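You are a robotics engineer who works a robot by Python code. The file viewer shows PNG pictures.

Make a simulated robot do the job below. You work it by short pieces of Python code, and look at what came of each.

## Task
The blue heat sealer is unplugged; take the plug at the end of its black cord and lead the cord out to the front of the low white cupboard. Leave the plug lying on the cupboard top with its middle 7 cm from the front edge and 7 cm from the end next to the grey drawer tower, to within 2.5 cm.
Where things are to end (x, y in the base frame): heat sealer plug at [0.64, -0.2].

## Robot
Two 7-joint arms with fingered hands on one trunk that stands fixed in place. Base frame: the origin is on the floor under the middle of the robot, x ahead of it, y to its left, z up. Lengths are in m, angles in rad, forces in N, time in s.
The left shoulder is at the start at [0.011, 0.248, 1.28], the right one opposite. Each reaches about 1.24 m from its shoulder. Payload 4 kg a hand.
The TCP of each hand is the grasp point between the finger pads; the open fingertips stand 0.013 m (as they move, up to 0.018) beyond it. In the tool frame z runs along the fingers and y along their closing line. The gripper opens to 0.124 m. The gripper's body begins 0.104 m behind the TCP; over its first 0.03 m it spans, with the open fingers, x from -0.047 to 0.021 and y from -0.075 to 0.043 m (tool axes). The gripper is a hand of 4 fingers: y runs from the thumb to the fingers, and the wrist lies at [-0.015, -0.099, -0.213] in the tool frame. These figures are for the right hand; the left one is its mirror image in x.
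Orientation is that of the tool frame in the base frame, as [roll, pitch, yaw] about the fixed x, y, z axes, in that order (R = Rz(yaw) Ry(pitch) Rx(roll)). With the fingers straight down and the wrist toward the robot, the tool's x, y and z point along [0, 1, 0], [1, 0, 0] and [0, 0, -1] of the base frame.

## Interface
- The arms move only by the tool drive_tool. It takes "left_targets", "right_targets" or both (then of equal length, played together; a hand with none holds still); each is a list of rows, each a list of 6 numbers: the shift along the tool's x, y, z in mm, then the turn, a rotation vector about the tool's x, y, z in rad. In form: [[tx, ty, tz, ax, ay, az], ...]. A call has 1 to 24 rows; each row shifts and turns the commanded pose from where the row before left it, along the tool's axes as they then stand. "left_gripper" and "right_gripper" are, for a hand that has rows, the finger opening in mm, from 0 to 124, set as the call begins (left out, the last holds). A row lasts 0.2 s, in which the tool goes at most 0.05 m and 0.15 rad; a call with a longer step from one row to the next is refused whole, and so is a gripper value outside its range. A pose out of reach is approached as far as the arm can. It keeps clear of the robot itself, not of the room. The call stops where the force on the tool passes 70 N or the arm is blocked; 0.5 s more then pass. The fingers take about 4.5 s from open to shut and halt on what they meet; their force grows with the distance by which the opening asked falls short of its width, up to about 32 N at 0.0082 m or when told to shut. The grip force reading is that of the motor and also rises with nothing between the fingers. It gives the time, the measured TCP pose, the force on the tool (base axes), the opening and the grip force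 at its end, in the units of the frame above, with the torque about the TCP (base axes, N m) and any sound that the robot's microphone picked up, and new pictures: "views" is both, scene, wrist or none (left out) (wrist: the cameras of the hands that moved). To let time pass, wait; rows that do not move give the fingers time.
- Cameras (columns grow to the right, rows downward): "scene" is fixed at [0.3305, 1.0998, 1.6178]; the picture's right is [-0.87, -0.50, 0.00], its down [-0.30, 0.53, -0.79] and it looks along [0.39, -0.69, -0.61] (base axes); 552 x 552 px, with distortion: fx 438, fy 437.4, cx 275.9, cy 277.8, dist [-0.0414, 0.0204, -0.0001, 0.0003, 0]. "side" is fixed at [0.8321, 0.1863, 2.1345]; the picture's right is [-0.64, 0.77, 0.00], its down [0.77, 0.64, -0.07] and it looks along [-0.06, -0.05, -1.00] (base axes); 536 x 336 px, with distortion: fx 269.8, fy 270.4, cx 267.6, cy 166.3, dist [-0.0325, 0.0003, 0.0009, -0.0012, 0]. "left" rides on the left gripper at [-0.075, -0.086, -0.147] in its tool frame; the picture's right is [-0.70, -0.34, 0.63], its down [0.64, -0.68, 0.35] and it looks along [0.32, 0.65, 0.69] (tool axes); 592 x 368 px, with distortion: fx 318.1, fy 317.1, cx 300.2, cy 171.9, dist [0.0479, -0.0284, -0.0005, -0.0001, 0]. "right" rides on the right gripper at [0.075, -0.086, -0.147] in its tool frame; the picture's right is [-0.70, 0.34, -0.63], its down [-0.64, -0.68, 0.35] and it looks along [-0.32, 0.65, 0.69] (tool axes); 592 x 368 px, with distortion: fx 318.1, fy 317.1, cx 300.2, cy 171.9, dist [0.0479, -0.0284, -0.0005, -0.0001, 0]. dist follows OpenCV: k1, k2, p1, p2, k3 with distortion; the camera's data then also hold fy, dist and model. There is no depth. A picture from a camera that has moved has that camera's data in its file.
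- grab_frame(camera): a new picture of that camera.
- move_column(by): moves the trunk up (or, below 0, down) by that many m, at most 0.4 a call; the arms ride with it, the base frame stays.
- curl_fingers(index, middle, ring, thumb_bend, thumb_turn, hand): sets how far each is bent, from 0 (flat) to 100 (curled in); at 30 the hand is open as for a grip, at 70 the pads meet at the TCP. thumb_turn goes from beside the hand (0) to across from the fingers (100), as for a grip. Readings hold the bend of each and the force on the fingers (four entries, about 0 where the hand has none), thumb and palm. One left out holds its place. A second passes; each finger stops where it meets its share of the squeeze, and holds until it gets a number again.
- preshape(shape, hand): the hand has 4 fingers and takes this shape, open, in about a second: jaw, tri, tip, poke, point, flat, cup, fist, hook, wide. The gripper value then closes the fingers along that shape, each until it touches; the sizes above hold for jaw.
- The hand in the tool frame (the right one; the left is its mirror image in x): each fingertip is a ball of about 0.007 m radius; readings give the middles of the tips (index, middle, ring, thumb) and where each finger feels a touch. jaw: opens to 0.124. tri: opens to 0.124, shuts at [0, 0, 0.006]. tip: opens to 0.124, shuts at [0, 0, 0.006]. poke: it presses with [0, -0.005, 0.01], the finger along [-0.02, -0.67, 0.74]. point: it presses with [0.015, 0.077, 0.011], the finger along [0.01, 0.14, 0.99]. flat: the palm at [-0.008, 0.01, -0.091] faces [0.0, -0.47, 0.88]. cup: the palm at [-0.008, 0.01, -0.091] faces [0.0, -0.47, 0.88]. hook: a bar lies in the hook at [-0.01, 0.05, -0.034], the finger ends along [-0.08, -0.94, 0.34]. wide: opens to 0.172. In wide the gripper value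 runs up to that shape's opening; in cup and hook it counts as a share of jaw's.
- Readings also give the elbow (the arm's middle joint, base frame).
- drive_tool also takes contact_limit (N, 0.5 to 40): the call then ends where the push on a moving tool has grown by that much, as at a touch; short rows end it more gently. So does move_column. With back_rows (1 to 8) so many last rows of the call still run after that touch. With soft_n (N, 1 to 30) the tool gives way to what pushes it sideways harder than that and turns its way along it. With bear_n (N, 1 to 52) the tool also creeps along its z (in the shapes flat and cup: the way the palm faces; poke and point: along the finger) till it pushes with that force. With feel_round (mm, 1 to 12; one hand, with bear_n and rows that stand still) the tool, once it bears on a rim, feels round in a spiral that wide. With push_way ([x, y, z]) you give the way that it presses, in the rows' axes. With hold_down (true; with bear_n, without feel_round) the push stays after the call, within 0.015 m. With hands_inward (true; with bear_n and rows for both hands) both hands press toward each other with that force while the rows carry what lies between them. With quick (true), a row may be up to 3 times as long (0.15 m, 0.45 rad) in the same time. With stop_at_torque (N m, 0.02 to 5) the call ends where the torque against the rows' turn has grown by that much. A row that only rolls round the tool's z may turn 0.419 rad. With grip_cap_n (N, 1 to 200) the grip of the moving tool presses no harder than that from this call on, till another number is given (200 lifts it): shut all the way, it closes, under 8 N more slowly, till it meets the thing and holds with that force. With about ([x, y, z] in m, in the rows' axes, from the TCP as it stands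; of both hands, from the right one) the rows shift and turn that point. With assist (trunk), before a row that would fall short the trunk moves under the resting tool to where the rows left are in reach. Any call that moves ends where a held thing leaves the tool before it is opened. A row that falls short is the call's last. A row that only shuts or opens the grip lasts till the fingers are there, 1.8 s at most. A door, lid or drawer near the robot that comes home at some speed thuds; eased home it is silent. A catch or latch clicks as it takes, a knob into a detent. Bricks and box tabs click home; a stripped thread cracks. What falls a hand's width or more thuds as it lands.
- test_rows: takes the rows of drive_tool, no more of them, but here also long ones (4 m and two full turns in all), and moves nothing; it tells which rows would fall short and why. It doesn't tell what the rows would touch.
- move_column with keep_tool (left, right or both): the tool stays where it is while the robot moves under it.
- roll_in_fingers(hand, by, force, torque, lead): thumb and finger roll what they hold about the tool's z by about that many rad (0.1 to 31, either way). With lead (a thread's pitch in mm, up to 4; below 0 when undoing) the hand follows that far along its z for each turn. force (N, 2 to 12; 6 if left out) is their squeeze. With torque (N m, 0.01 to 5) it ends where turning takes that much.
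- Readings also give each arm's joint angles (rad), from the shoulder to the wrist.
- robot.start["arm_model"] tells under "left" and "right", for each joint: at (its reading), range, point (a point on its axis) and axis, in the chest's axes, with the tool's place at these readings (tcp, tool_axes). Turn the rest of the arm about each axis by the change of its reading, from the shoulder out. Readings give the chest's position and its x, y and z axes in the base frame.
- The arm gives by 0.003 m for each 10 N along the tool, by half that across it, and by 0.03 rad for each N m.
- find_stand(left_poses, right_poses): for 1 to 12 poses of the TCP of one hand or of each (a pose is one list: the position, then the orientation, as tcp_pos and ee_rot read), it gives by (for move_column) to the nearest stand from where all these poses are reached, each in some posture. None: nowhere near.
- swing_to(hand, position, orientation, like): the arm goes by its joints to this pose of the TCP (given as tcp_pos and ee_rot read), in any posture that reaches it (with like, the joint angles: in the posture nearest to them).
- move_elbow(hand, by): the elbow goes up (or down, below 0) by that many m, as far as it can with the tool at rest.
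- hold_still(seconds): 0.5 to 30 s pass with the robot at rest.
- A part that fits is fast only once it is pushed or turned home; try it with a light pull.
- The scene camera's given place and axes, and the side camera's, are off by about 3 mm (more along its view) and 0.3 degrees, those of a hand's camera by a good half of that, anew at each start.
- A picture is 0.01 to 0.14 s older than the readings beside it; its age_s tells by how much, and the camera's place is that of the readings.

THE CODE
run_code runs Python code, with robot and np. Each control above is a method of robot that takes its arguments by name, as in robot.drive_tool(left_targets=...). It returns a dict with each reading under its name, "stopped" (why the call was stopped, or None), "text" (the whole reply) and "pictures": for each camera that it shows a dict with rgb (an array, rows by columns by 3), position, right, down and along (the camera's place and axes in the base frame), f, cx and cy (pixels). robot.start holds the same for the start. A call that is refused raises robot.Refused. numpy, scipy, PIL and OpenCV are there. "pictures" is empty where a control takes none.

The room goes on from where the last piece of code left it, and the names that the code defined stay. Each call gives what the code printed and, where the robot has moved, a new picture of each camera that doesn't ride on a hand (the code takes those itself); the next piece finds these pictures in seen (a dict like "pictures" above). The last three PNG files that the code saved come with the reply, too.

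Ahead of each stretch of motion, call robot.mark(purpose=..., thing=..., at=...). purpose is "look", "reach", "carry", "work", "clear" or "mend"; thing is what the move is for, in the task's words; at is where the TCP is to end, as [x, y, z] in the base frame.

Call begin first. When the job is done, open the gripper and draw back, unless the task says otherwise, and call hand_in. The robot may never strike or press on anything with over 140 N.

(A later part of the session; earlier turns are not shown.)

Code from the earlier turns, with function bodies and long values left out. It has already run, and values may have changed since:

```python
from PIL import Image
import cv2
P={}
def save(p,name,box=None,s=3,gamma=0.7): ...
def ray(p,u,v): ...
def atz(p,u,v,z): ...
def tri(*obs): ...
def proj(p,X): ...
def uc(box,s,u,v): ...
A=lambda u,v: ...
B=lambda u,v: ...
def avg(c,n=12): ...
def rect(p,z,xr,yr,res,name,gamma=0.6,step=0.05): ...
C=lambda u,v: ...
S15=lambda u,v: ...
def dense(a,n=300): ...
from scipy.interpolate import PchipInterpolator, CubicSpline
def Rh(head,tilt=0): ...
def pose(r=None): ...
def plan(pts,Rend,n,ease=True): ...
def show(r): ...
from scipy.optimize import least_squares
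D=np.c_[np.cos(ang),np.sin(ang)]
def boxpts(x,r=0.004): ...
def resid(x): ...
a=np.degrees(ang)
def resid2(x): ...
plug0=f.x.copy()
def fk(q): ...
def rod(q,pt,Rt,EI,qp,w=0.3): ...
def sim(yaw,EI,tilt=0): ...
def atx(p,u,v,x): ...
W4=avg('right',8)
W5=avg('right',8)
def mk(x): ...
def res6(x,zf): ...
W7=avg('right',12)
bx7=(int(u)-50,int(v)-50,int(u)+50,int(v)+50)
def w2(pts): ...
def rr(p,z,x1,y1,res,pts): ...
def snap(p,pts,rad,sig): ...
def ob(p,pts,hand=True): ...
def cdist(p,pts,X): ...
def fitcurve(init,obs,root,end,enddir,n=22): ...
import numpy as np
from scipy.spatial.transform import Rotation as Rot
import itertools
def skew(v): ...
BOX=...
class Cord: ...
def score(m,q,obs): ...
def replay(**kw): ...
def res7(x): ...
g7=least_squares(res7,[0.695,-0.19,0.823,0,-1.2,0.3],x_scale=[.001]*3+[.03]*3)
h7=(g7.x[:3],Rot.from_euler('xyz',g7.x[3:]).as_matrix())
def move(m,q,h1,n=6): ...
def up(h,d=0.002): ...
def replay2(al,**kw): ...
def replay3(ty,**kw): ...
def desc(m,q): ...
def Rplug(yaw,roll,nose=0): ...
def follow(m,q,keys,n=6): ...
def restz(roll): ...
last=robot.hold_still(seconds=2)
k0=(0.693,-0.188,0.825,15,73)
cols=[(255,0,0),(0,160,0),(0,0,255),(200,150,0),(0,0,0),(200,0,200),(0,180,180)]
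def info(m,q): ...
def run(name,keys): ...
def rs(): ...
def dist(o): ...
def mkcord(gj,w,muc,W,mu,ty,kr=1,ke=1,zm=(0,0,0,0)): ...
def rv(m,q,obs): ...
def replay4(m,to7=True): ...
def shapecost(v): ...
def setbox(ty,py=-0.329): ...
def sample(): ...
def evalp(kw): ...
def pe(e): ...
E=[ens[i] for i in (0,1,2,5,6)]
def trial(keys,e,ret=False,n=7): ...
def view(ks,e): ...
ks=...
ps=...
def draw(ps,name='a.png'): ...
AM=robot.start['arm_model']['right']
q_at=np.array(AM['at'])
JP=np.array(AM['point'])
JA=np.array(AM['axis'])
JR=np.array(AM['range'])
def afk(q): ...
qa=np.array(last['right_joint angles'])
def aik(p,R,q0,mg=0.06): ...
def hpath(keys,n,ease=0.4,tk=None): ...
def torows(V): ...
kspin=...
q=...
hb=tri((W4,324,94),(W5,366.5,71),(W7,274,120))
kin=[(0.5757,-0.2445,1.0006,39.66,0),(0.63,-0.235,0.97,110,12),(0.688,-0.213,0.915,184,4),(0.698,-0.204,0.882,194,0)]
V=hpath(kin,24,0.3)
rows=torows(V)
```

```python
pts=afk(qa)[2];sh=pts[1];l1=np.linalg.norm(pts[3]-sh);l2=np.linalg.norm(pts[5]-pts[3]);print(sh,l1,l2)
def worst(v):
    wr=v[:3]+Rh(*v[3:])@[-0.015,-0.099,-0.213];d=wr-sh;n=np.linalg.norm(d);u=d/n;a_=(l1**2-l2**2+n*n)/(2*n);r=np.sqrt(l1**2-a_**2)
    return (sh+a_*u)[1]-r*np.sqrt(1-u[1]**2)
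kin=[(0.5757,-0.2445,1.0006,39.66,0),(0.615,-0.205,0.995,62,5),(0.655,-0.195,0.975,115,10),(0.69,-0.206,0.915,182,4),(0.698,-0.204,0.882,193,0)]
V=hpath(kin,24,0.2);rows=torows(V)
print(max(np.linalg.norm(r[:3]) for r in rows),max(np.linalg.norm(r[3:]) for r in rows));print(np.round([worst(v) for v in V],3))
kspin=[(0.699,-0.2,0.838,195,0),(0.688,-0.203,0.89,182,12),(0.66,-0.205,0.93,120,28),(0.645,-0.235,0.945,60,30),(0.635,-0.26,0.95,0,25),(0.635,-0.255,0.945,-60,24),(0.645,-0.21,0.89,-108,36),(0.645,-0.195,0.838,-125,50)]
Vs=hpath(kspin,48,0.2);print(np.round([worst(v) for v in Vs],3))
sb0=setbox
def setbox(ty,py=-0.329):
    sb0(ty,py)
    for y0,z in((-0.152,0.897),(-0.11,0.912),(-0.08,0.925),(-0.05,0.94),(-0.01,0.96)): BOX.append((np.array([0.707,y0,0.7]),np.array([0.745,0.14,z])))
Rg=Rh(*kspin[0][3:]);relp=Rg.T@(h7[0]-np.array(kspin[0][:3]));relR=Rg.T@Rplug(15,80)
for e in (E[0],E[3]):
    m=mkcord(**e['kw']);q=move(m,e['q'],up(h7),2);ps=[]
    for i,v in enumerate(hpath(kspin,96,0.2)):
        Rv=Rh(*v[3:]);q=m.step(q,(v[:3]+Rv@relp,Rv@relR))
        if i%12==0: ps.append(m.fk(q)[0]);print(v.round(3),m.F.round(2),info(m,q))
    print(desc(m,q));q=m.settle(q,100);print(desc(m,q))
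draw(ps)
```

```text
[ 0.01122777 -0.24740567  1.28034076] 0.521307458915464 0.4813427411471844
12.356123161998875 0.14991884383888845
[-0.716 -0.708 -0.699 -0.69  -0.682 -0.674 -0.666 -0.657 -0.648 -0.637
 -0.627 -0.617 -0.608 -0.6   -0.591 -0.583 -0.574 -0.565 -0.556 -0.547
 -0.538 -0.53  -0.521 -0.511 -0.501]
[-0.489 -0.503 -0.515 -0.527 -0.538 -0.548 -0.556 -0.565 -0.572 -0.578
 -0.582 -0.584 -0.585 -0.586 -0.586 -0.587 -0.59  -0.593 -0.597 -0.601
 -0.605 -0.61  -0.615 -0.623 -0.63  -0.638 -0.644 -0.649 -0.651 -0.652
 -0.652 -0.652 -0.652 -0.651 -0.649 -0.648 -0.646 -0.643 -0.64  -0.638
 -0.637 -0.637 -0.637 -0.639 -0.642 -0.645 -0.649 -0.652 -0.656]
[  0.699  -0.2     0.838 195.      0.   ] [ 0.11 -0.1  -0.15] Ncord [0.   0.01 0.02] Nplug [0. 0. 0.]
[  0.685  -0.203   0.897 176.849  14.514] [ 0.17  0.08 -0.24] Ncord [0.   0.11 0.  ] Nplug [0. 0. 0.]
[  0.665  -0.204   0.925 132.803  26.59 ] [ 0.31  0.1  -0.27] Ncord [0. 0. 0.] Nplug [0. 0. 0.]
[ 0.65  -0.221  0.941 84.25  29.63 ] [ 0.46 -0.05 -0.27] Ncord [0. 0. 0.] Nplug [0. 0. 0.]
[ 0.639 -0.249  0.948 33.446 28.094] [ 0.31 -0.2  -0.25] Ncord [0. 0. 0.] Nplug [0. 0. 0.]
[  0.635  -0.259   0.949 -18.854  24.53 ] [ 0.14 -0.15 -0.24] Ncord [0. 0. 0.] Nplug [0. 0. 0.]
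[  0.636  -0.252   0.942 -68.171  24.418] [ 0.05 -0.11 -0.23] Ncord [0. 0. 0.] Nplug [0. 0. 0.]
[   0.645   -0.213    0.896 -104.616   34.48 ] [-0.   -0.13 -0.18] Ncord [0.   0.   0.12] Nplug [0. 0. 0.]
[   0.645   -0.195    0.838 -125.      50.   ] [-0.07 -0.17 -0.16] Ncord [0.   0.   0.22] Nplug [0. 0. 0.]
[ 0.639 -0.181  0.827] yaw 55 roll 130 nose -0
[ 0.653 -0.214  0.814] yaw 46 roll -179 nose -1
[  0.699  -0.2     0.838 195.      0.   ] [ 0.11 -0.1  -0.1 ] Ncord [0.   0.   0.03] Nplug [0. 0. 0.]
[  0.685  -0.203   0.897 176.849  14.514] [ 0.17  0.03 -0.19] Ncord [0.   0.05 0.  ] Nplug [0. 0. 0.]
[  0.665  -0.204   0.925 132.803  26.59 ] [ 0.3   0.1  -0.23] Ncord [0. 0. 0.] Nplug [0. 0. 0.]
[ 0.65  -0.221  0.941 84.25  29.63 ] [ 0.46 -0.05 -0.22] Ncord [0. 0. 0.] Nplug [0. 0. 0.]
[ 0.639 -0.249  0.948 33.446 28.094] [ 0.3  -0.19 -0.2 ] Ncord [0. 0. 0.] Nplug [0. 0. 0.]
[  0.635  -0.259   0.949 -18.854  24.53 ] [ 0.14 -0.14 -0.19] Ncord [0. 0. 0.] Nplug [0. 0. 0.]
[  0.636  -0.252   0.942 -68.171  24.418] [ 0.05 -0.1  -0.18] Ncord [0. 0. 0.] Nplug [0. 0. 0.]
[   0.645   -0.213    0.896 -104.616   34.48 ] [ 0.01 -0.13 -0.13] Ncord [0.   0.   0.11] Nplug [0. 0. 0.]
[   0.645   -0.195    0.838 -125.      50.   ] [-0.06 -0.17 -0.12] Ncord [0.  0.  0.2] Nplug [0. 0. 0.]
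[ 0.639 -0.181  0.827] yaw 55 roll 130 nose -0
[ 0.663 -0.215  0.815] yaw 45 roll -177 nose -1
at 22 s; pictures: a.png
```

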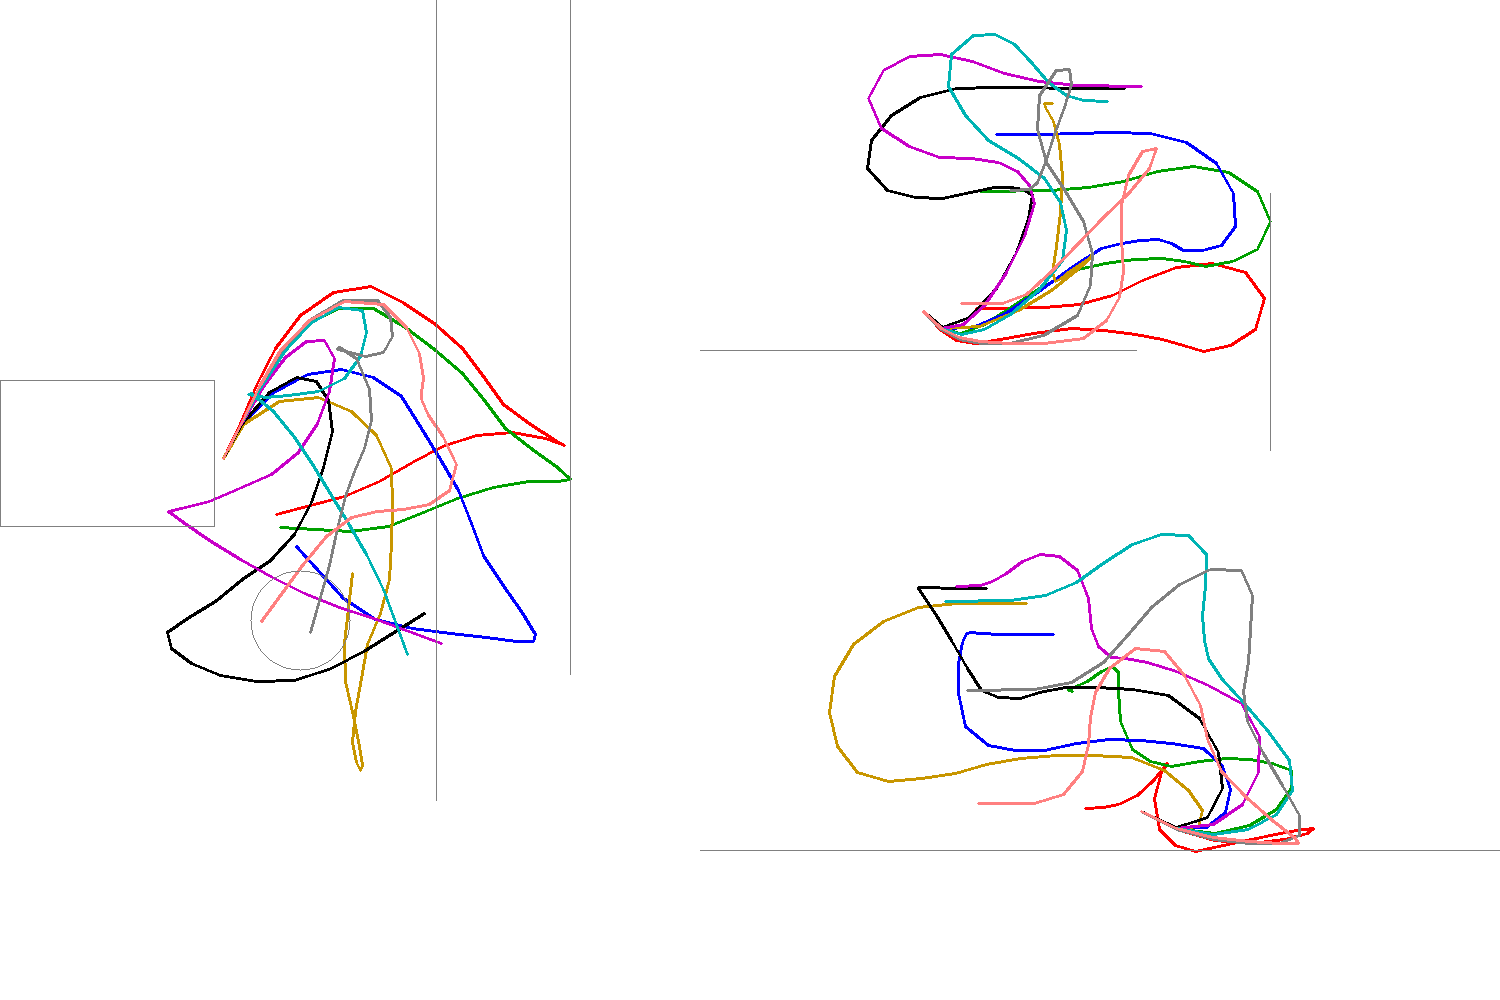

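```python
robot.mark(purpose='mend',thing='heat sealer plug',at=[0.699,-0.2,0.838])
last=robot.drive_tool(right_targets=rows,right_gripper=46)
show(last);cmd=V[-1].copy()
W9=avg('right',12)
save(W9,'a.png',None,2)
u,v=proj(W9,h7[0])[0];bx9=(int(u)-65,int(v)-65,int(u)+65,int(v)+65);print(bx9,u,v)
save(np.clip(W9['rgb']*1.7,0,255),'b.png',bx9,7,0.7)
```

```text
stopped None
time_s 26.8
right_tcp_pos [0.6976, -0.2047, 0.88]
right_ee_rot [3.139, 0.003, -1.344]
right_force [-0.7, 0.2, 0.2]
right_ft_torque [-0.02, -0.04, 0.02]
right_grip_width 0.0465
right_grip_force 0.0
right_shape jaw
right_bend [55.0, 55.0, 55.0, 55.0, 100.0]
right_finger forces [0.1, 0.1, 0.1, 0.1, 0.0, 0.0]
right_fingertips [[0.0087, 0.0294, 0.0045], [-0.0087, 0.0298, 0.0047], [-0.0247, 0.031, -0.0003], [-0.0004, -0.0316, 0.0068]]
right_joint angles [1.436, 0.585, -1.707, 1.449, 1.869, -1.859, -2.471]
right_elbow [0.4629, -0.5064, 1.2089]
right joints allow a turn about the tool's z of [5.236, -0.524]
chest position [-0.02, -0.002, 1.2778]
right 2.8776728100943285 None
(185, 206, 315, 336) 250.24349939932608 271.3579080536729
at 27 s; pictures: scene, side, a.png, b.png
```

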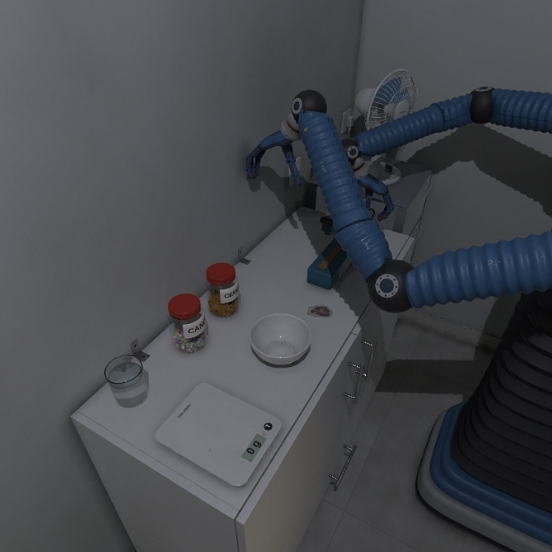

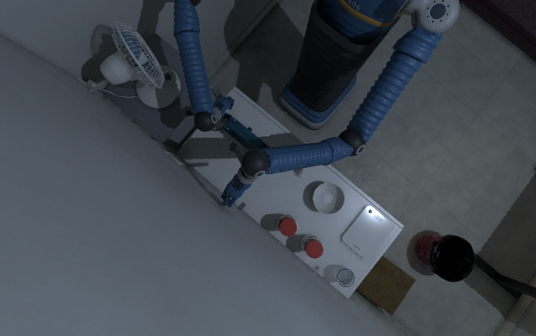

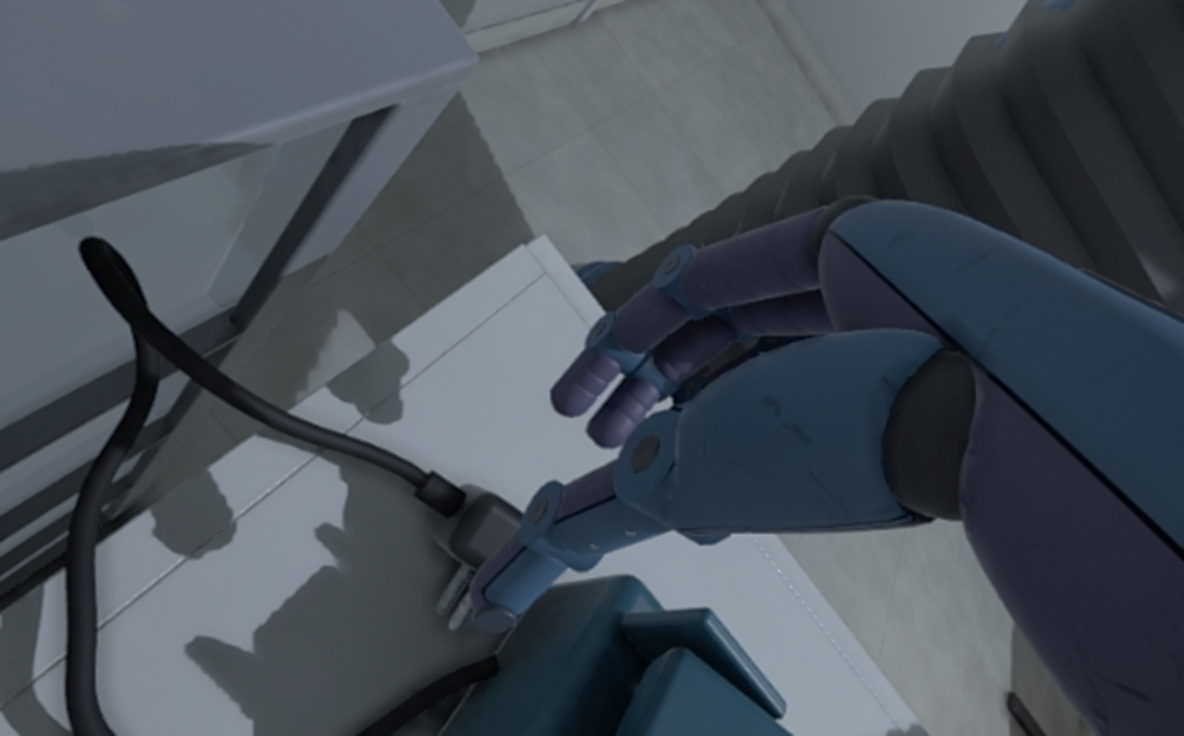

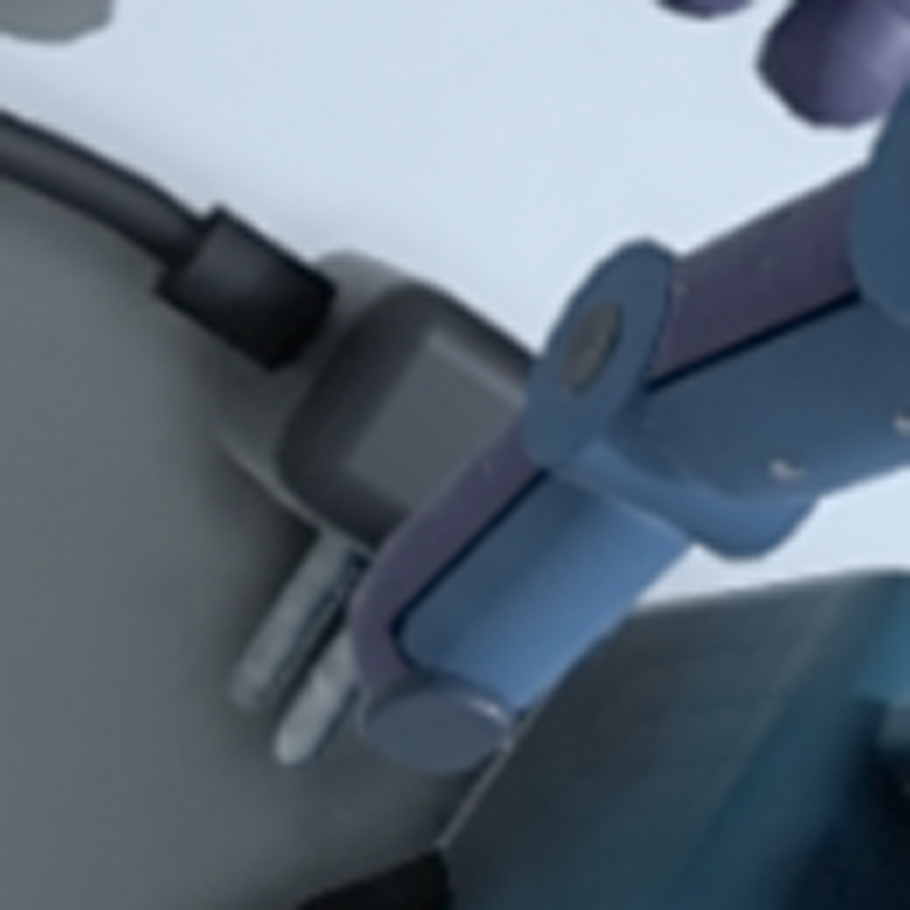

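```python
print('upper pin',tri((W9,*uc(bx9,7,293,755)),(W7,*uc(bx7,9,862,198))),'relief',tri((W9,*uc(bx9,7,186,248)),(W7,*uc(bx7,9,818,505))),'lower pin',atz(W9,*uc(bx9,7,247,702),0.806))
sil9=np.array([uc(bx9,7,*q) for q in [(530,352),(425,285),(355,251),(330,256),(222,415),(218,440),(300,520),(372,553)]]);m9=(a>=128)&(a<=302)
def res9(x):
    X=mk(x);pts=boxpts(X);rp=0.004*W9['f']/np.dot(x[:3]-W9['position'],W9['along']);Rp=Rot.from_euler('xyz',x[3:6]).as_matrix();o=plug0[9:11]
    kp=proj(W9,x[:3]+np.array([[0,-0.035,0],[0.0095,x[6],-0.03],[-0.0095,x[6],-0.03]])@Rp.T)+o-np.array([uc(bx9,7,186,248),uc(bx9,7,290,760),uc(bx9,7,245,705)])
    return np.r_[0.5*res7(x),(((proj(W9,pts)+o)@D.T).max(0)+rp-(sil9@D.T).max(0))[m9],kp.ravel()]
g9=least_squares(res9,np.r_[g7.x,0],x_scale=[.001]*3+[.03]*3+[.001]);R9=Rot.from_euler('xyz',g9.x[3:6]).as_matrix();c9=g9.x[:3]
print(g9.cost,g9.x.round(4),'yaw',np.degrees(np.arctan2(-R9[0,1],R9[1,1])),'roll',np.degrees(np.arctan2(R9[2,0],R9[2,2])))
G=np.array([0.699,-0.2,0.838]);Rg=Rh(195)
print(((boxpts(mk(g9.x),0)-G)@Rg).round(4));print(((c9+np.array([[0.0095,g9.x[6],-0.011],[0.0095,g9.x[6],-0.03]])@R9.T-G)@Rg).round(4))
```

```text
upper pin (array([ 0.724 , -0.1823,  0.8246]), [0.0009, 0.0009]) relief (array([ 0.7002, -0.223 ,  0.8248]), [0.0007, 0.0007]) lower pin [ 0.71694944 -0.18352905  0.806     ]
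14.93806805955427 [ 6.9340e-01 -1.8950e-01  8.2320e-01 -9.0600e-02 -1.2503e+00  3.1300e-01
  3.0000e-04] yaw 13.004989429036161 roll 71.7081548642848
[[ 0.0076 -0.0018  0.0339]
 [ 0.0067  0.0192  0.0269]
 [-0.0293 -0.0031  0.0349]
 [-0.0302  0.0179  0.028 ]
 [ 0.0071 -0.0125  0.0017]
 [ 0.0061  0.0085 -0.0053]
 [-0.0298 -0.0137  0.0027]
 [-0.0308  0.0073 -0.0042]]
[[-0.0115 -0.0107  0.0093]
 [-0.0107 -0.0287  0.0152]]
at 27 s; pictures: none, as the robot has not moved
```

```python
Gv=np.array([0.6992,-0.2015,0.8365,193,0])
V=hpath([cmd,(0.699,-0.202,0.858,193,0),Gv],5,0.5)
last=robot.drive_tool(right_targets=torows(V));cmd=V[-1].copy()
print(last['stopped'],last['right_tcp_pos'],last['right_force'],last['right_finger forces'])
if last['stopped'] is None and max(last['right_finger forces'])<1.5:
    last=robot.drive_tool(right_targets=[[0]*6],right_gripper=10,grip_cap_n=16)
show(last)
W10=avg('right',12)
save(W10,'a.png',None,2)
bx10=(190,175,330,315)
save(np.clip(W10['rgb']*1.7,0,255),'b.png',bx10,7,0.7)
```

```text
None [0.6987, -0.2015, 0.8362] [0.5, 1.3, -0.3] [0.0, 0.1, 0.0, 0.0, 0.1, 0.1]
stopped None
time_s 29.5
right_tcp_pos [0.7001, -0.2016, 0.8369]
right_ee_rot [3.141, 0.003, -1.344]
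right_force [-0.3, 0.0, 1.0]
right_mean force [0.13, -0.06, 0.5]
right_ft_torque [0.02, 0.02, 0.01]
right_grip_width 0.0241
right_grip_force 11.5
right_shape jaw
right_bend [62.0, 62.0, 63.0, 63.0, 100.0]
right_finger forces [4.8, 3.6, 2.0, 0.0, 11.2, 0.1]
right_fingertips [[0.0081, 0.0208, 0.0043], [-0.0086, 0.0201, 0.0039], [-0.0256, 0.0188, 0.0018], [0.0002, -0.0176, 0.0066]]
right_touch [[0.0048, 0.0165, 0.0049], [-0.0094, 0.0145, 0.006], [-0.0267, 0.0122, 0.0017], [0.001, -0.0096, 0.0018]]
right_joint angles [1.382, 0.562, -1.709, 1.407, 1.824, -1.826, -2.498]
right_elbow [0.4615, -0.4925, 1.1863]
right joints allow a turn about the tool's z of [5.236, -0.524]
chest position [-0.0203, -0.0021, 1.2778]
right 3.4590477130267376 None
at 30 s; pictures: scene, side, a.png, b.png
```

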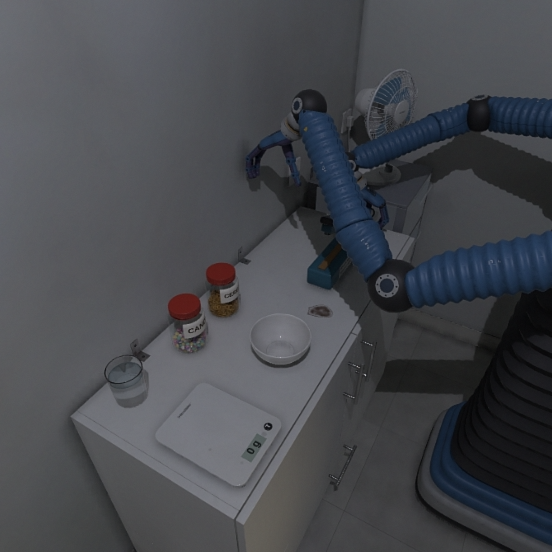

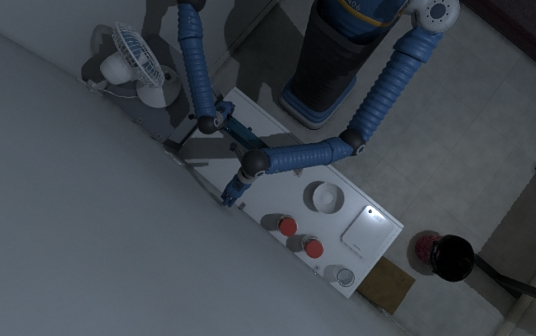

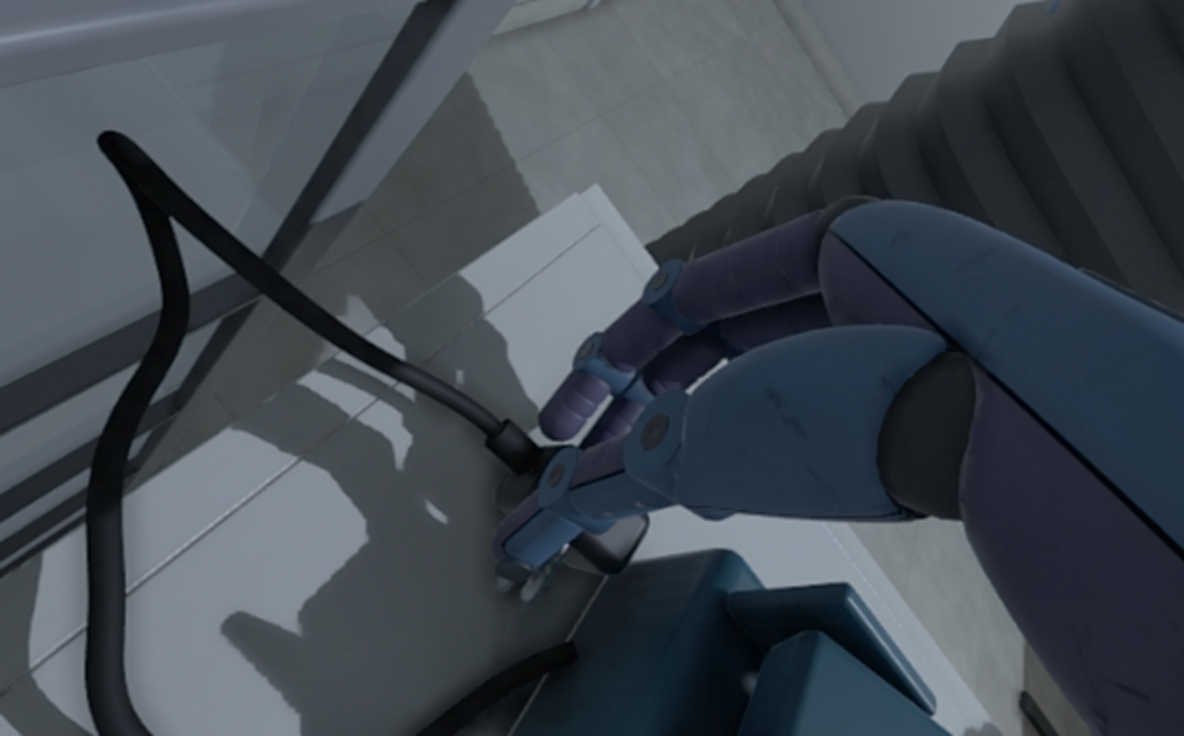

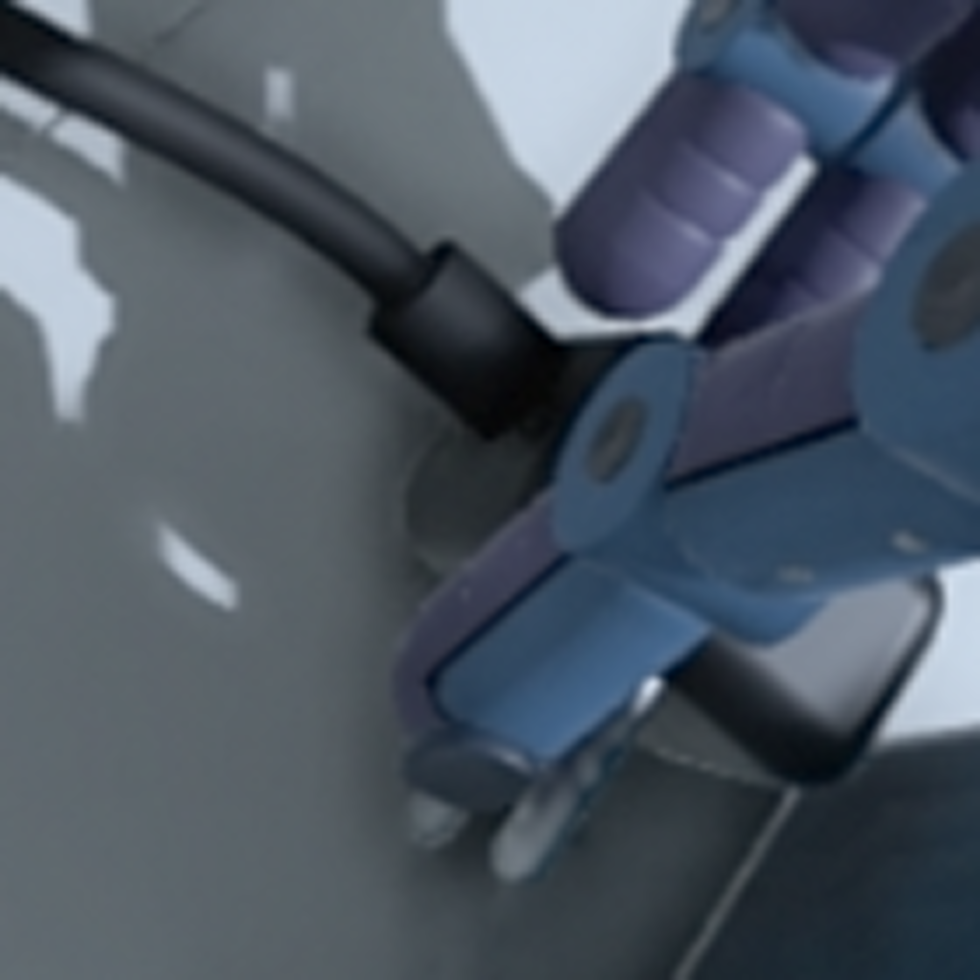

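```python
kspin=[cmd,(0.69,-0.204,0.888,183,11),(0.66,-0.205,0.93,120,28),(0.645,-0.235,0.945,60,30),(0.635,-0.26,0.95,0,25),(0.635,-0.255,0.945,-60,24),(0.642,-0.215,0.897,-104,34),(0.642,-0.197,0.862,-122,46)]
Vs=hpath(kspin,48,0.25);rows=torows(Vs)
print(max(np.linalg.norm(r[:3]) for r in rows),max(np.linalg.norm(r[3:]) for r in rows))
tr=robot.test_rows(right_targets=torows(Vs[::2]))['text'];print(tr)
if tr.startswith('every row'):
    robot.mark(purpose='mend',thing='heat sealer plug',at=[0.642,-0.195,0.838])
    last=robot.drive_tool(right_targets=rows[:24],views='wrist');cmd=Vs[24].copy()
    show(last);save(last['pictures']['right'],'c.png',None,1.5)
    if last['stopped'] is None and 0.019<last['right_grip_width']<0.03 and np.linalg.norm(np.array(last['right_tcp_pos'])-cmd[:3])<0.01:
        last=robot.drive_tool(right_targets=rows[24:]);cmd=Vs[-1].copy();show(last)
    W11=avg('right',12);D11=avg('side',6)
    save(W11,'a.png',None,2);rect(D11,0.83,(0.52,0.85),(-0.38,-0.08),0.0004,'b.png')
```

```text
11.824272238776851 0.15436585631082667
every row is in reach
right fingertips at the last pose, as now bent (base frame): [[0.642, -0.211, 0.844], [0.627, -0.202, 0.844], [0.612, -0.194, 0.847], [0.65, -0.183, 0.869]]
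stopped None
time_s 34.7
right_tcp_pos [0.6393, -0.2465, 0.9471]
right_ee_rot [-2.637, 0.003, 2.258]
right_force [0.3, 0.1, -1.0]
right_ft_torque [0.01, -0.03, 0.0]
right_grip_width 0.0196
right_grip_force 16.1
right_shape jaw
right_bend [65.0, 61.0, 64.0, 65.0, 100.0]
right_finger forces [4.6, 9.6, 2.1, 0.1, 14.2, 0.1]
right_fingertips [[0.0071, 0.0157, 0.0037], [-0.0095, 0.0227, 0.005], [-0.0246, 0.0171, -0.0003], [0.0009, -0.0147, 0.0072]]
right_touch [[0.0034, 0.0158, 0.0035], [-0.0069, 0.0168, 0.0091], [-0.0244, 0.0127, 0.0012], [-0.0006, -0.0081, 0.0019]]
right_joint angles [1.484, 0.883, -1.634, 1.878, 1.419, -1.326, 0.325]
right_elbow [0.3677, -0.6265, 1.2479]
right joints allow a turn about the tool's z of [2.793, -3.142]
chest position [-0.0212, -0.004, 1.2775]
Traceback (most recent call last):
  File "code45", line 11, in <module>
    last=robot.drive_tool(right_targets=rows[24:]);cmd=Vs[-1].copy();show(last)
Refused: row 6 steps farther than a row can; nothing moved
at 35 s; pictures: scene, side, c.png
```

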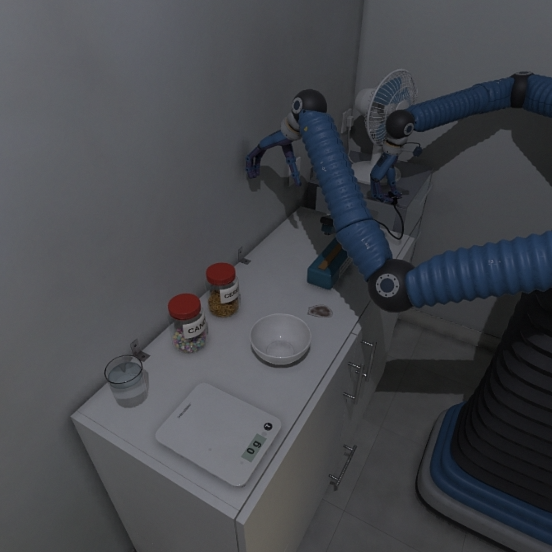

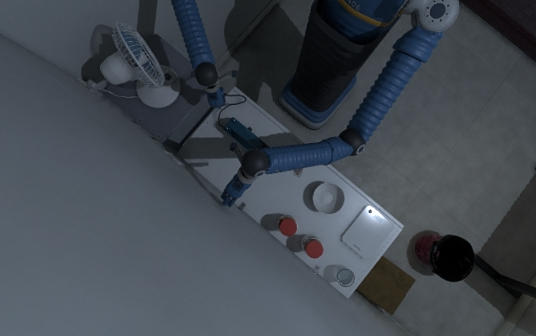

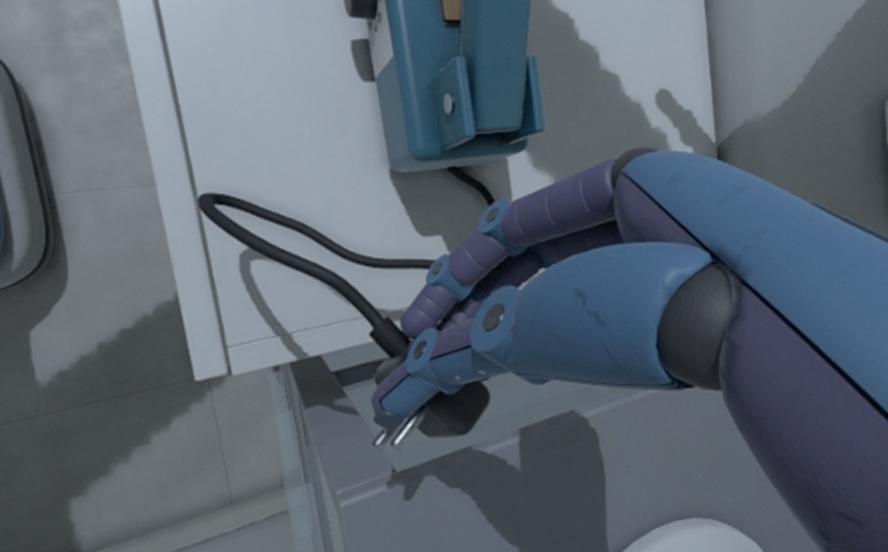

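```python
W11=avg('right',12);bx11=(205,175,345,315)
save(np.clip(W11['rgb']*1.7,0,255),'b.png',bx11,7,0.7)
save(avg('scene',6),'a.png',(350,160,430,250),10,0.5)
```

```text
right 3.6268016311953124 None
scene 0.6913728556263651 None
at 35 s; pictures: b.png, a.png
```

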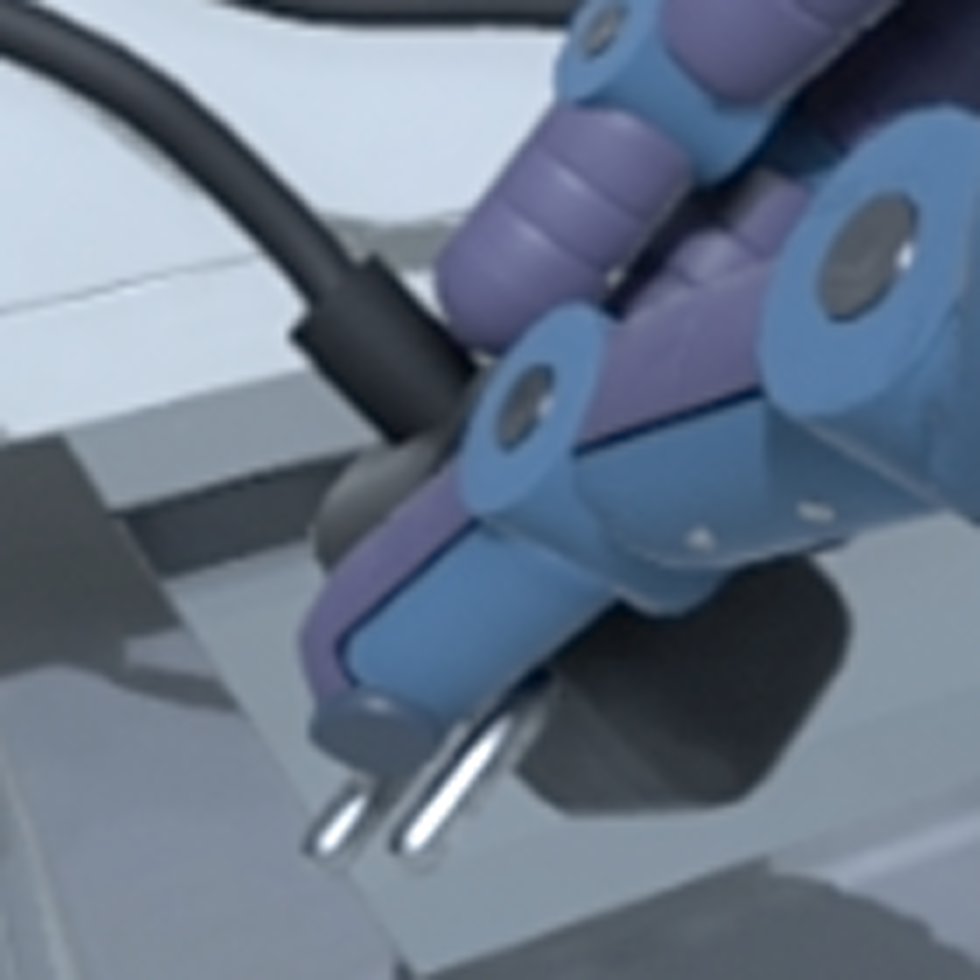

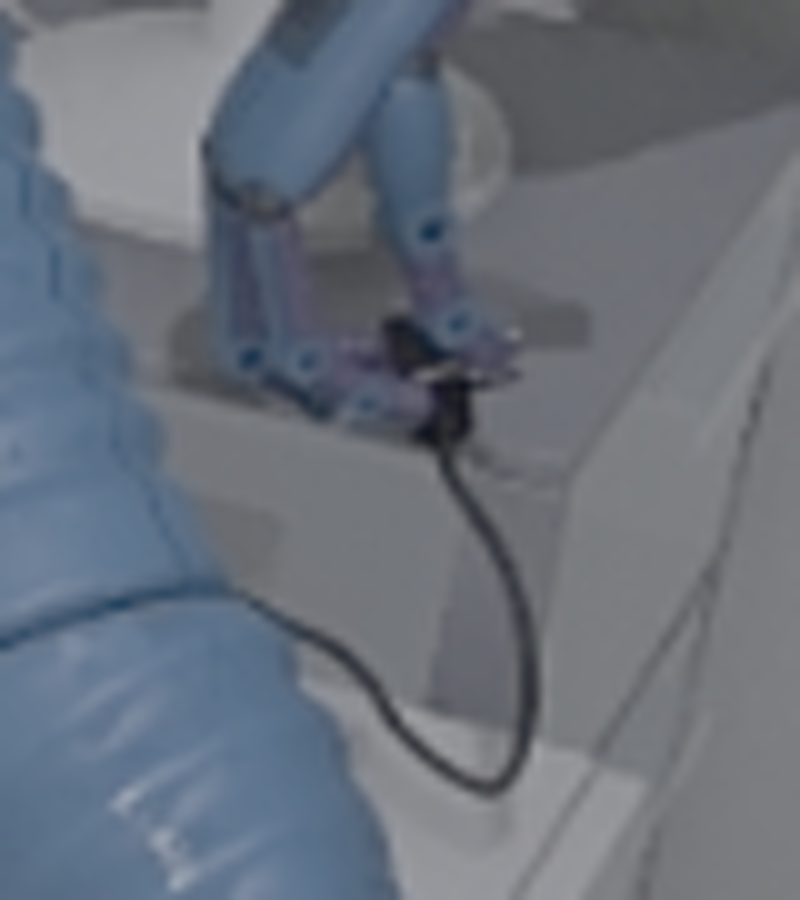

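```python
def fitin(Wx,bx,kps,sils,x0):
    kp2=np.array([uc(bx,7,*k[1]) for k in kps]);kp3=np.array([k[0] for k in kps]);o=plug0[9:11]
    def r(x):
        pts=boxpts(mk(x));rp=0.004*Wx['f']/np.dot(x[:3]-Wx['position'],Wx['along']);Rp=Rot.from_euler('xyz',x[3:6]).as_matrix()
        out=list((proj(Wx,x[:3]+kp3@Rp.T)+o-kp2).ravel());h=((proj(Wx,pts)+o)@D.T).max(0)+rp
        for s,mm in sils: out+=list((h-(np.array([uc(bx,7,*q) for q in s])@D.T).max(0))[mm])
        return out
    o_=least_squares(r,x0,x_scale=[.001]*3+[.03]*3);print('cost',o_.cost);return o_.x[:3],Rot.from_euler('xyz',o_.x[3:]).as_matrix()
def ypr(R): return np.degrees([np.arctan2(-R[0,1],R[1,1]),np.arctan2(R[2,0],R[2,2]),np.arcsin(R[2,1])]).round(0)
p0,R=pose()
c11,R11=fitin(W11,bx11,[((0,-0.035,0),(333,296)),((0.0095,0,-0.03),(405,853)),((-0.0095,0,-0.03),(318,857))],
  [([(810,560),(845,605),(850,640),(765,785),(740,803),(570,815),(515,765)],(a>=330)|(a<=130)),([(330,575),(312,540),(325,495),(365,455)],(a>=160)&(a<=220))],
  np.r_[p0+R@relp,Rot.from_matrix(R@relR).as_euler('xyz')])
relp=R.T@(c11-p0);relR=R.T@R11;print(relp.round(4),relR.round(2),ypr(R11))
print('tips in plug frame',((np.array(last['right_fingertips'])-relp)@relR).round(4))
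k2=[cmd,(0.635,-0.262,0.955,0,25),(0.635,-0.258,0.955,-50,24),(0.642,-0.215,0.90,-92,34),(0.642,-0.197,0.865,-108,46)]
V2=hpath(k2,24,0.1);rows=torows(V2);print(max(np.linalg.norm(r[3:]) for r in rows),min(worst(v) for v in V2))
QS=[]
for e in (E[0],E[3]):
    m=mkcord(**e['kw']);q=move(m,e['q'],up(h7),2);ps=[]
    for i,v in enumerate(Vs[2:25]):
        Rv=Rh(*v[3:]);q=move(m,q,(v[:3]+Rv@relp,Rv@relR),1)
    QS.append(q)
    for i,v in enumerate(hpath(k2,48,0.1)):
        Rv=Rh(*v[3:]);q=m.step(q,(v[:3]+Rv@relp,Rv@relR))
        if i%6==0: ps.append(m.fk(q)[0]);print(v.round(3),m.F.round(2),info(m,q))
    print(desc(m,q))
draw(ps)
im=cv2.resize(W11['rgb'].astype(np.uint8),None,fx=2,fy=2);cv2.polylines(im,[(proj(W11,ps[0])*2).astype(np.int32)],False,(255,0,0),1);Image.fromarray(im).save('b.png')
```

```text
cost 7.270035936687704
[-0.0171  0.0058  0.0149] [[ 0.06 -0.98 -0.21]
 [-0.14 -0.22  0.97]
 [-0.99 -0.03 -0.15]] [-151.  110.    8.]
tips in plug frame [[ 0.0111 -0.0254  0.0062]
 [ 0.0079 -0.0108  0.0162]
 [ 0.013   0.0053  0.0148]
 [ 0.0115 -0.0129 -0.0224]]
0.1398436692880779 -0.6537111588947842
[ 0.64  -0.246  0.947 39.419 28.754] [ 0.26 -0.2  -0.21] Ncord [0. 0. 0.] Nplug [0. 0. 0.]
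[ 0.637 -0.257  0.953 19.612 26.388] [ 0.2  -0.18 -0.22] Ncord [0. 0. 0.] Nplug [0. 0. 0.]
[ 0.635 -0.262  0.955 -1.749 24.941] [ 0.14 -0.15 -0.23] Ncord [0. 0. 0.] Nplug [0. 0. 0.]
[  0.635  -0.261   0.955 -25.294  24.301] [ 0.09 -0.13 -0.22] Ncord [0. 0. 0.] Nplug [0. 0. 0.]
[  0.635  -0.258   0.955 -47.948  24.003] [ 0.06 -0.11 -0.23] Ncord [0. 0. 0.] Nplug [0. 0. 0.]
[  0.637  -0.247   0.944 -66.796  25.77 ] [ 0.04 -0.1  -0.22] Ncord [0. 0. 0.] Nplug [0. 0. 0.]
[  0.641  -0.226   0.916 -83.189  30.538] [ 0.01 -0.12 -0.18] Ncord [0.  0.  0.1] Nplug [0. 0. 0.]
[  0.642  -0.21    0.891 -96.988  36.645] [-0.03 -0.14 -0.14] Ncord [0.   0.   0.19] Nplug [0. 0. 0.]
[   0.642   -0.197    0.865 -108.      46.   ] [-0.07 -0.16 -0.13] Ncord [0.   0.   0.23] Nplug [0. 0. 0.]
[ 0.628 -0.185  0.85 ] yaw 64 roll 127 nose 10
[ 0.64  -0.246  0.947 39.419 28.754] [ 0.25 -0.2  -0.16] Ncord [0. 0. 0.] Nplug [0. 0. 0.]
[ 0.637 -0.257  0.953 19.612 26.388] [ 0.2  -0.17 -0.17] Ncord [0. 0. 0.] Nplug [0. 0. 0.]
[ 0.635 -0.262  0.955 -1.749 24.941] [ 0.14 -0.14 -0.17] Ncord [0. 0. 0.] Nplug [0. 0. 0.]
[  0.635  -0.261   0.955 -25.294  24.301] [ 0.09 -0.12 -0.17] Ncord [0. 0. 0.] Nplug [0. 0. 0.]
[  0.635  -0.258   0.955 -47.948  24.003] [ 0.06 -0.1  -0.18] Ncord [0. 0. 0.] Nplug [0. 0. 0.]
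[  0.637  -0.247   0.944 -66.796  25.77 ] [ 0.04 -0.1  -0.17] Ncord [0. 0. 0.] Nplug [0. 0. 0.]
[  0.641  -0.226   0.916 -83.189  30.538] [ 0.01 -0.12 -0.13] Ncord [0.   0.   0.09] Nplug [0. 0. 0.]
[  0.642  -0.21    0.891 -96.988  36.645] [-0.02 -0.14 -0.09] Ncord [0.   0.   0.18] Nplug [0. 0. 0.]
[   0.642   -0.197    0.865 -108.      46.   ] [-0.06 -0.17 -0.09] Ncord [0.   0.   0.22] Nplug [0. 0. 0.]
[ 0.628 -0.186  0.85 ] yaw 64 roll 127 nose 10
at 35 s; pictures: a.png, b.png
```

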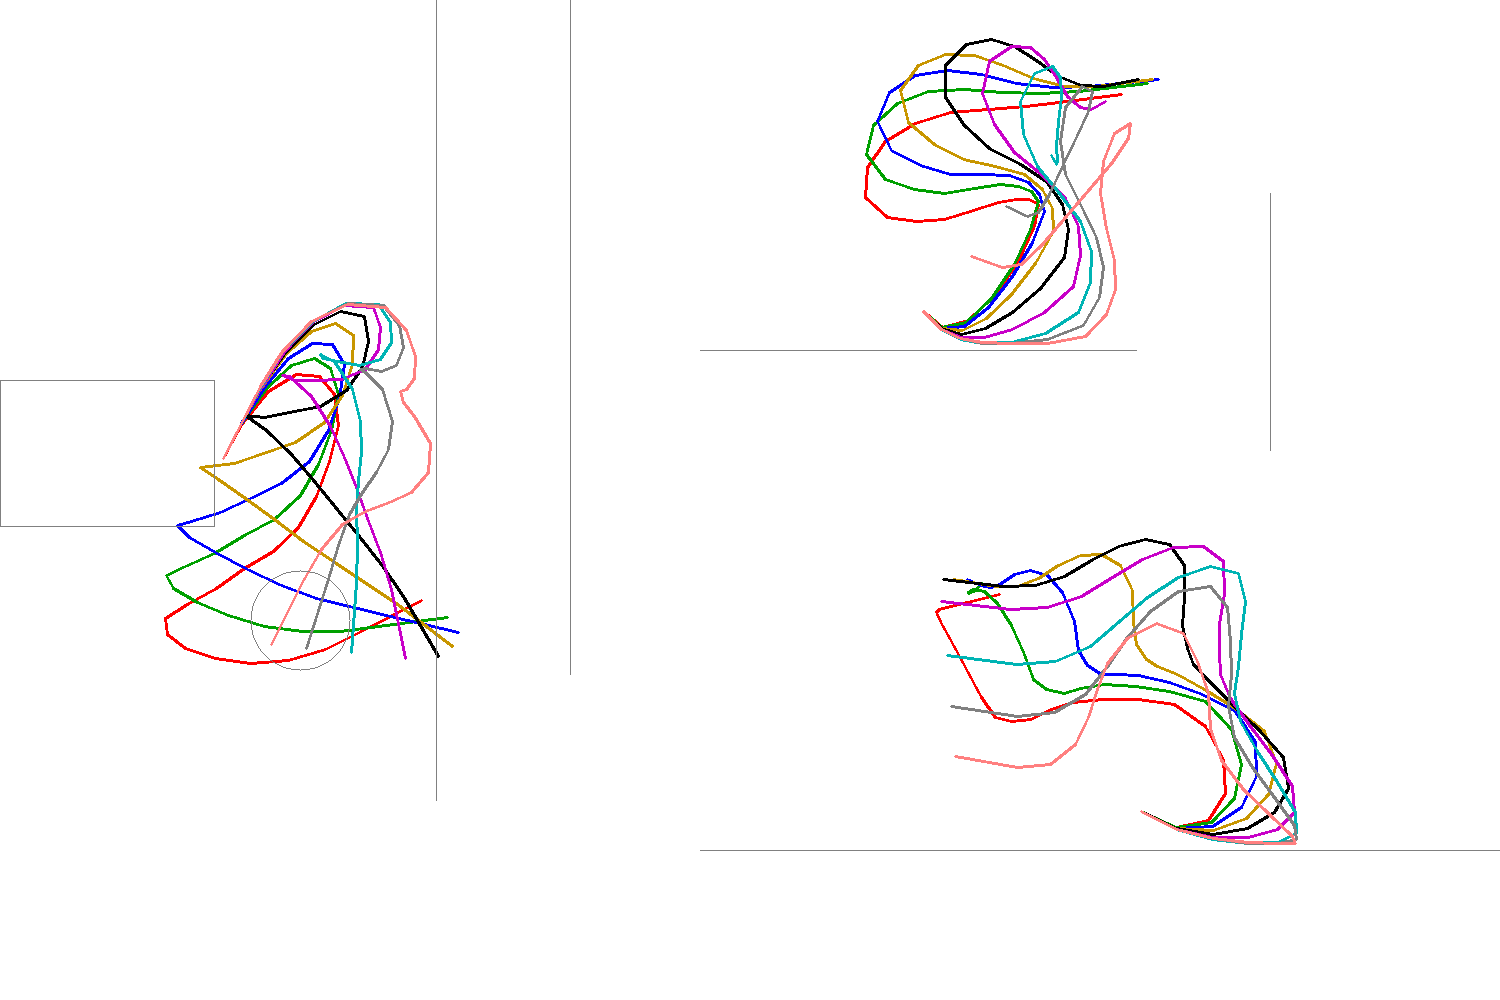

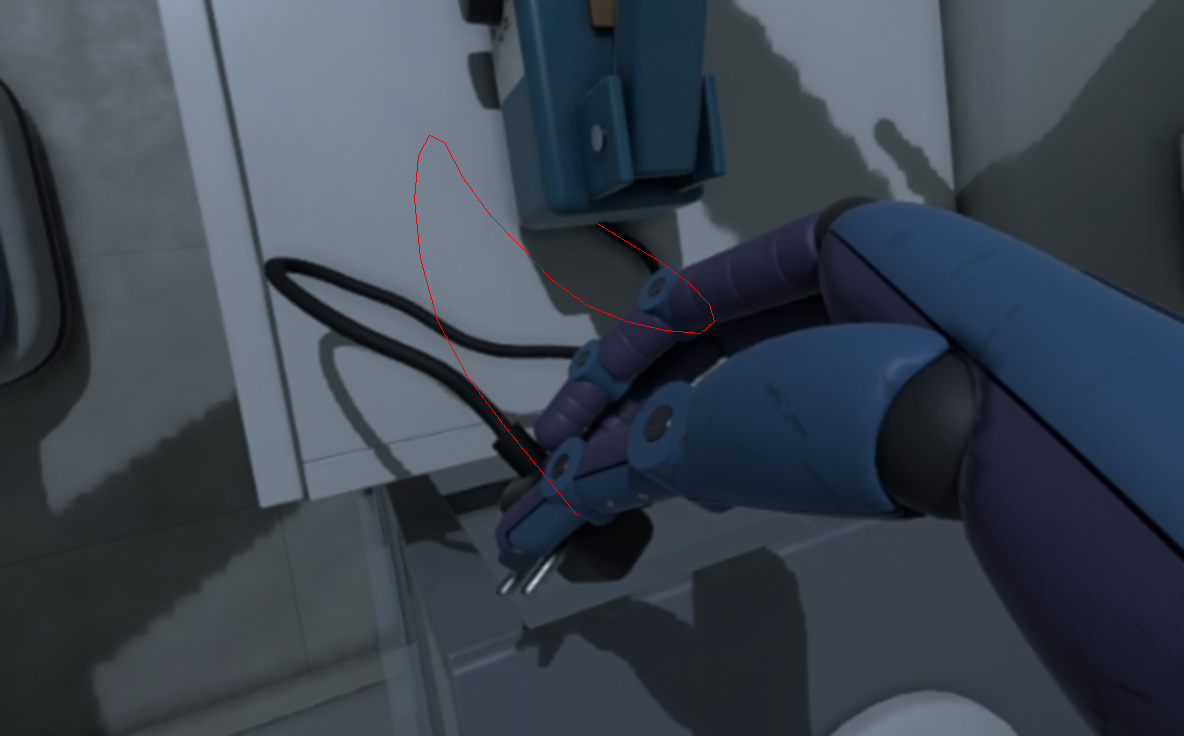

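```python
S11=avg('scene',6);D11=avg('side',8)
obs11=[ob(W11,w2([(500,425),(470,392),(440,371),(400,353),(350,326),(305,299),(275,272),(290,265),(330,277),(390,297),(430,321),(470,344),(520,351),(565,352)])),ob(W11,w2([(605,228),(630,243),(650,262)])),
 ob(S11,[uc((350,160),10,*q) for q in [(448,470),(485,535),(515,600),(530,680),(522,755),(490,792),(440,765),(395,720),(350,660),(300,630),(250,600)]],False)]
rect(D11,0.88,(0.52,0.85),(-0.38,-0.08),0.0004,'b.png')
def replay5(m):
    q,r=replay4(m,True)
    for i,v in enumerate(Vs[2:25:2]):
        Rv=Rh(*v[3:]);q=m.step(q,(v[:3]+Rv@relp,Rv@relR))
    q=m.step(q,(v[:3]+Rv@relp,Rv@relR));r.append(rv(m,q,obs11));return q,r
for gj,w,ke in itertools.product((0.5,0.75,1,1.25),(0.25,0.4),(1,2.5)):
    m=mkcord(gj,w,0.6,0,0,-0.338,8,ke,(-0.003,0,0,0));q,r=replay5(m);print(gj,w,ke,np.round([np.sqrt(np.mean(x**2)) for x in r],1))
```

```text
scene 0.6915581366907504 None
side 0.7253641913528267 None
0.5 0.25 1 [ 3.2 11.1  7.5  7.2 44.7]
0.5 0.25 2.5 [ 3.1 11.2  8.5  7.5 41.5]
0.5 0.4 1 [ 4.1  9.6  7.1  6.  42.1]
0.5 0.4 2.5 [ 3.8 10.   7.6  6.4 39.7]
0.75 0.25 1 [ 3.1  7.4  5.   4.2 39.2]
0.75 0.25 2.5 [ 3.   7.4  5.6  4.6 36.9]
0.75 0.4 1 [ 3.9  5.7  4.6  3.3 34.4]
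0.75 0.4 2.5 [ 3.7  6.1  4.4  3.5 34.5]
1 0.25 1 [ 3.   3.6  3.9  3.  33.9]
1 0.25 2.5 [ 2.9  3.7  3.9  3.1 32.7]
1 0.4 1 [ 3.7  3.7  4.   3.4 30.1]
1 0.4 2.5 [ 3.6  3.5  3.7  3.  30.2]
1.25 0.25 1 [ 2.9  3.1  3.4  2.8 31. ]
1.25 0.25 2.5 [ 2.9  2.8  3.2  2.6 29.8]
1.25 0.4 1 [ 3.6  4.9  5.7  3.7 28.6]
1.25 0.4 2.5 [ 3.5  4.2  4.5  3.2 27.8]
at 35 s; pictures: b.png
```

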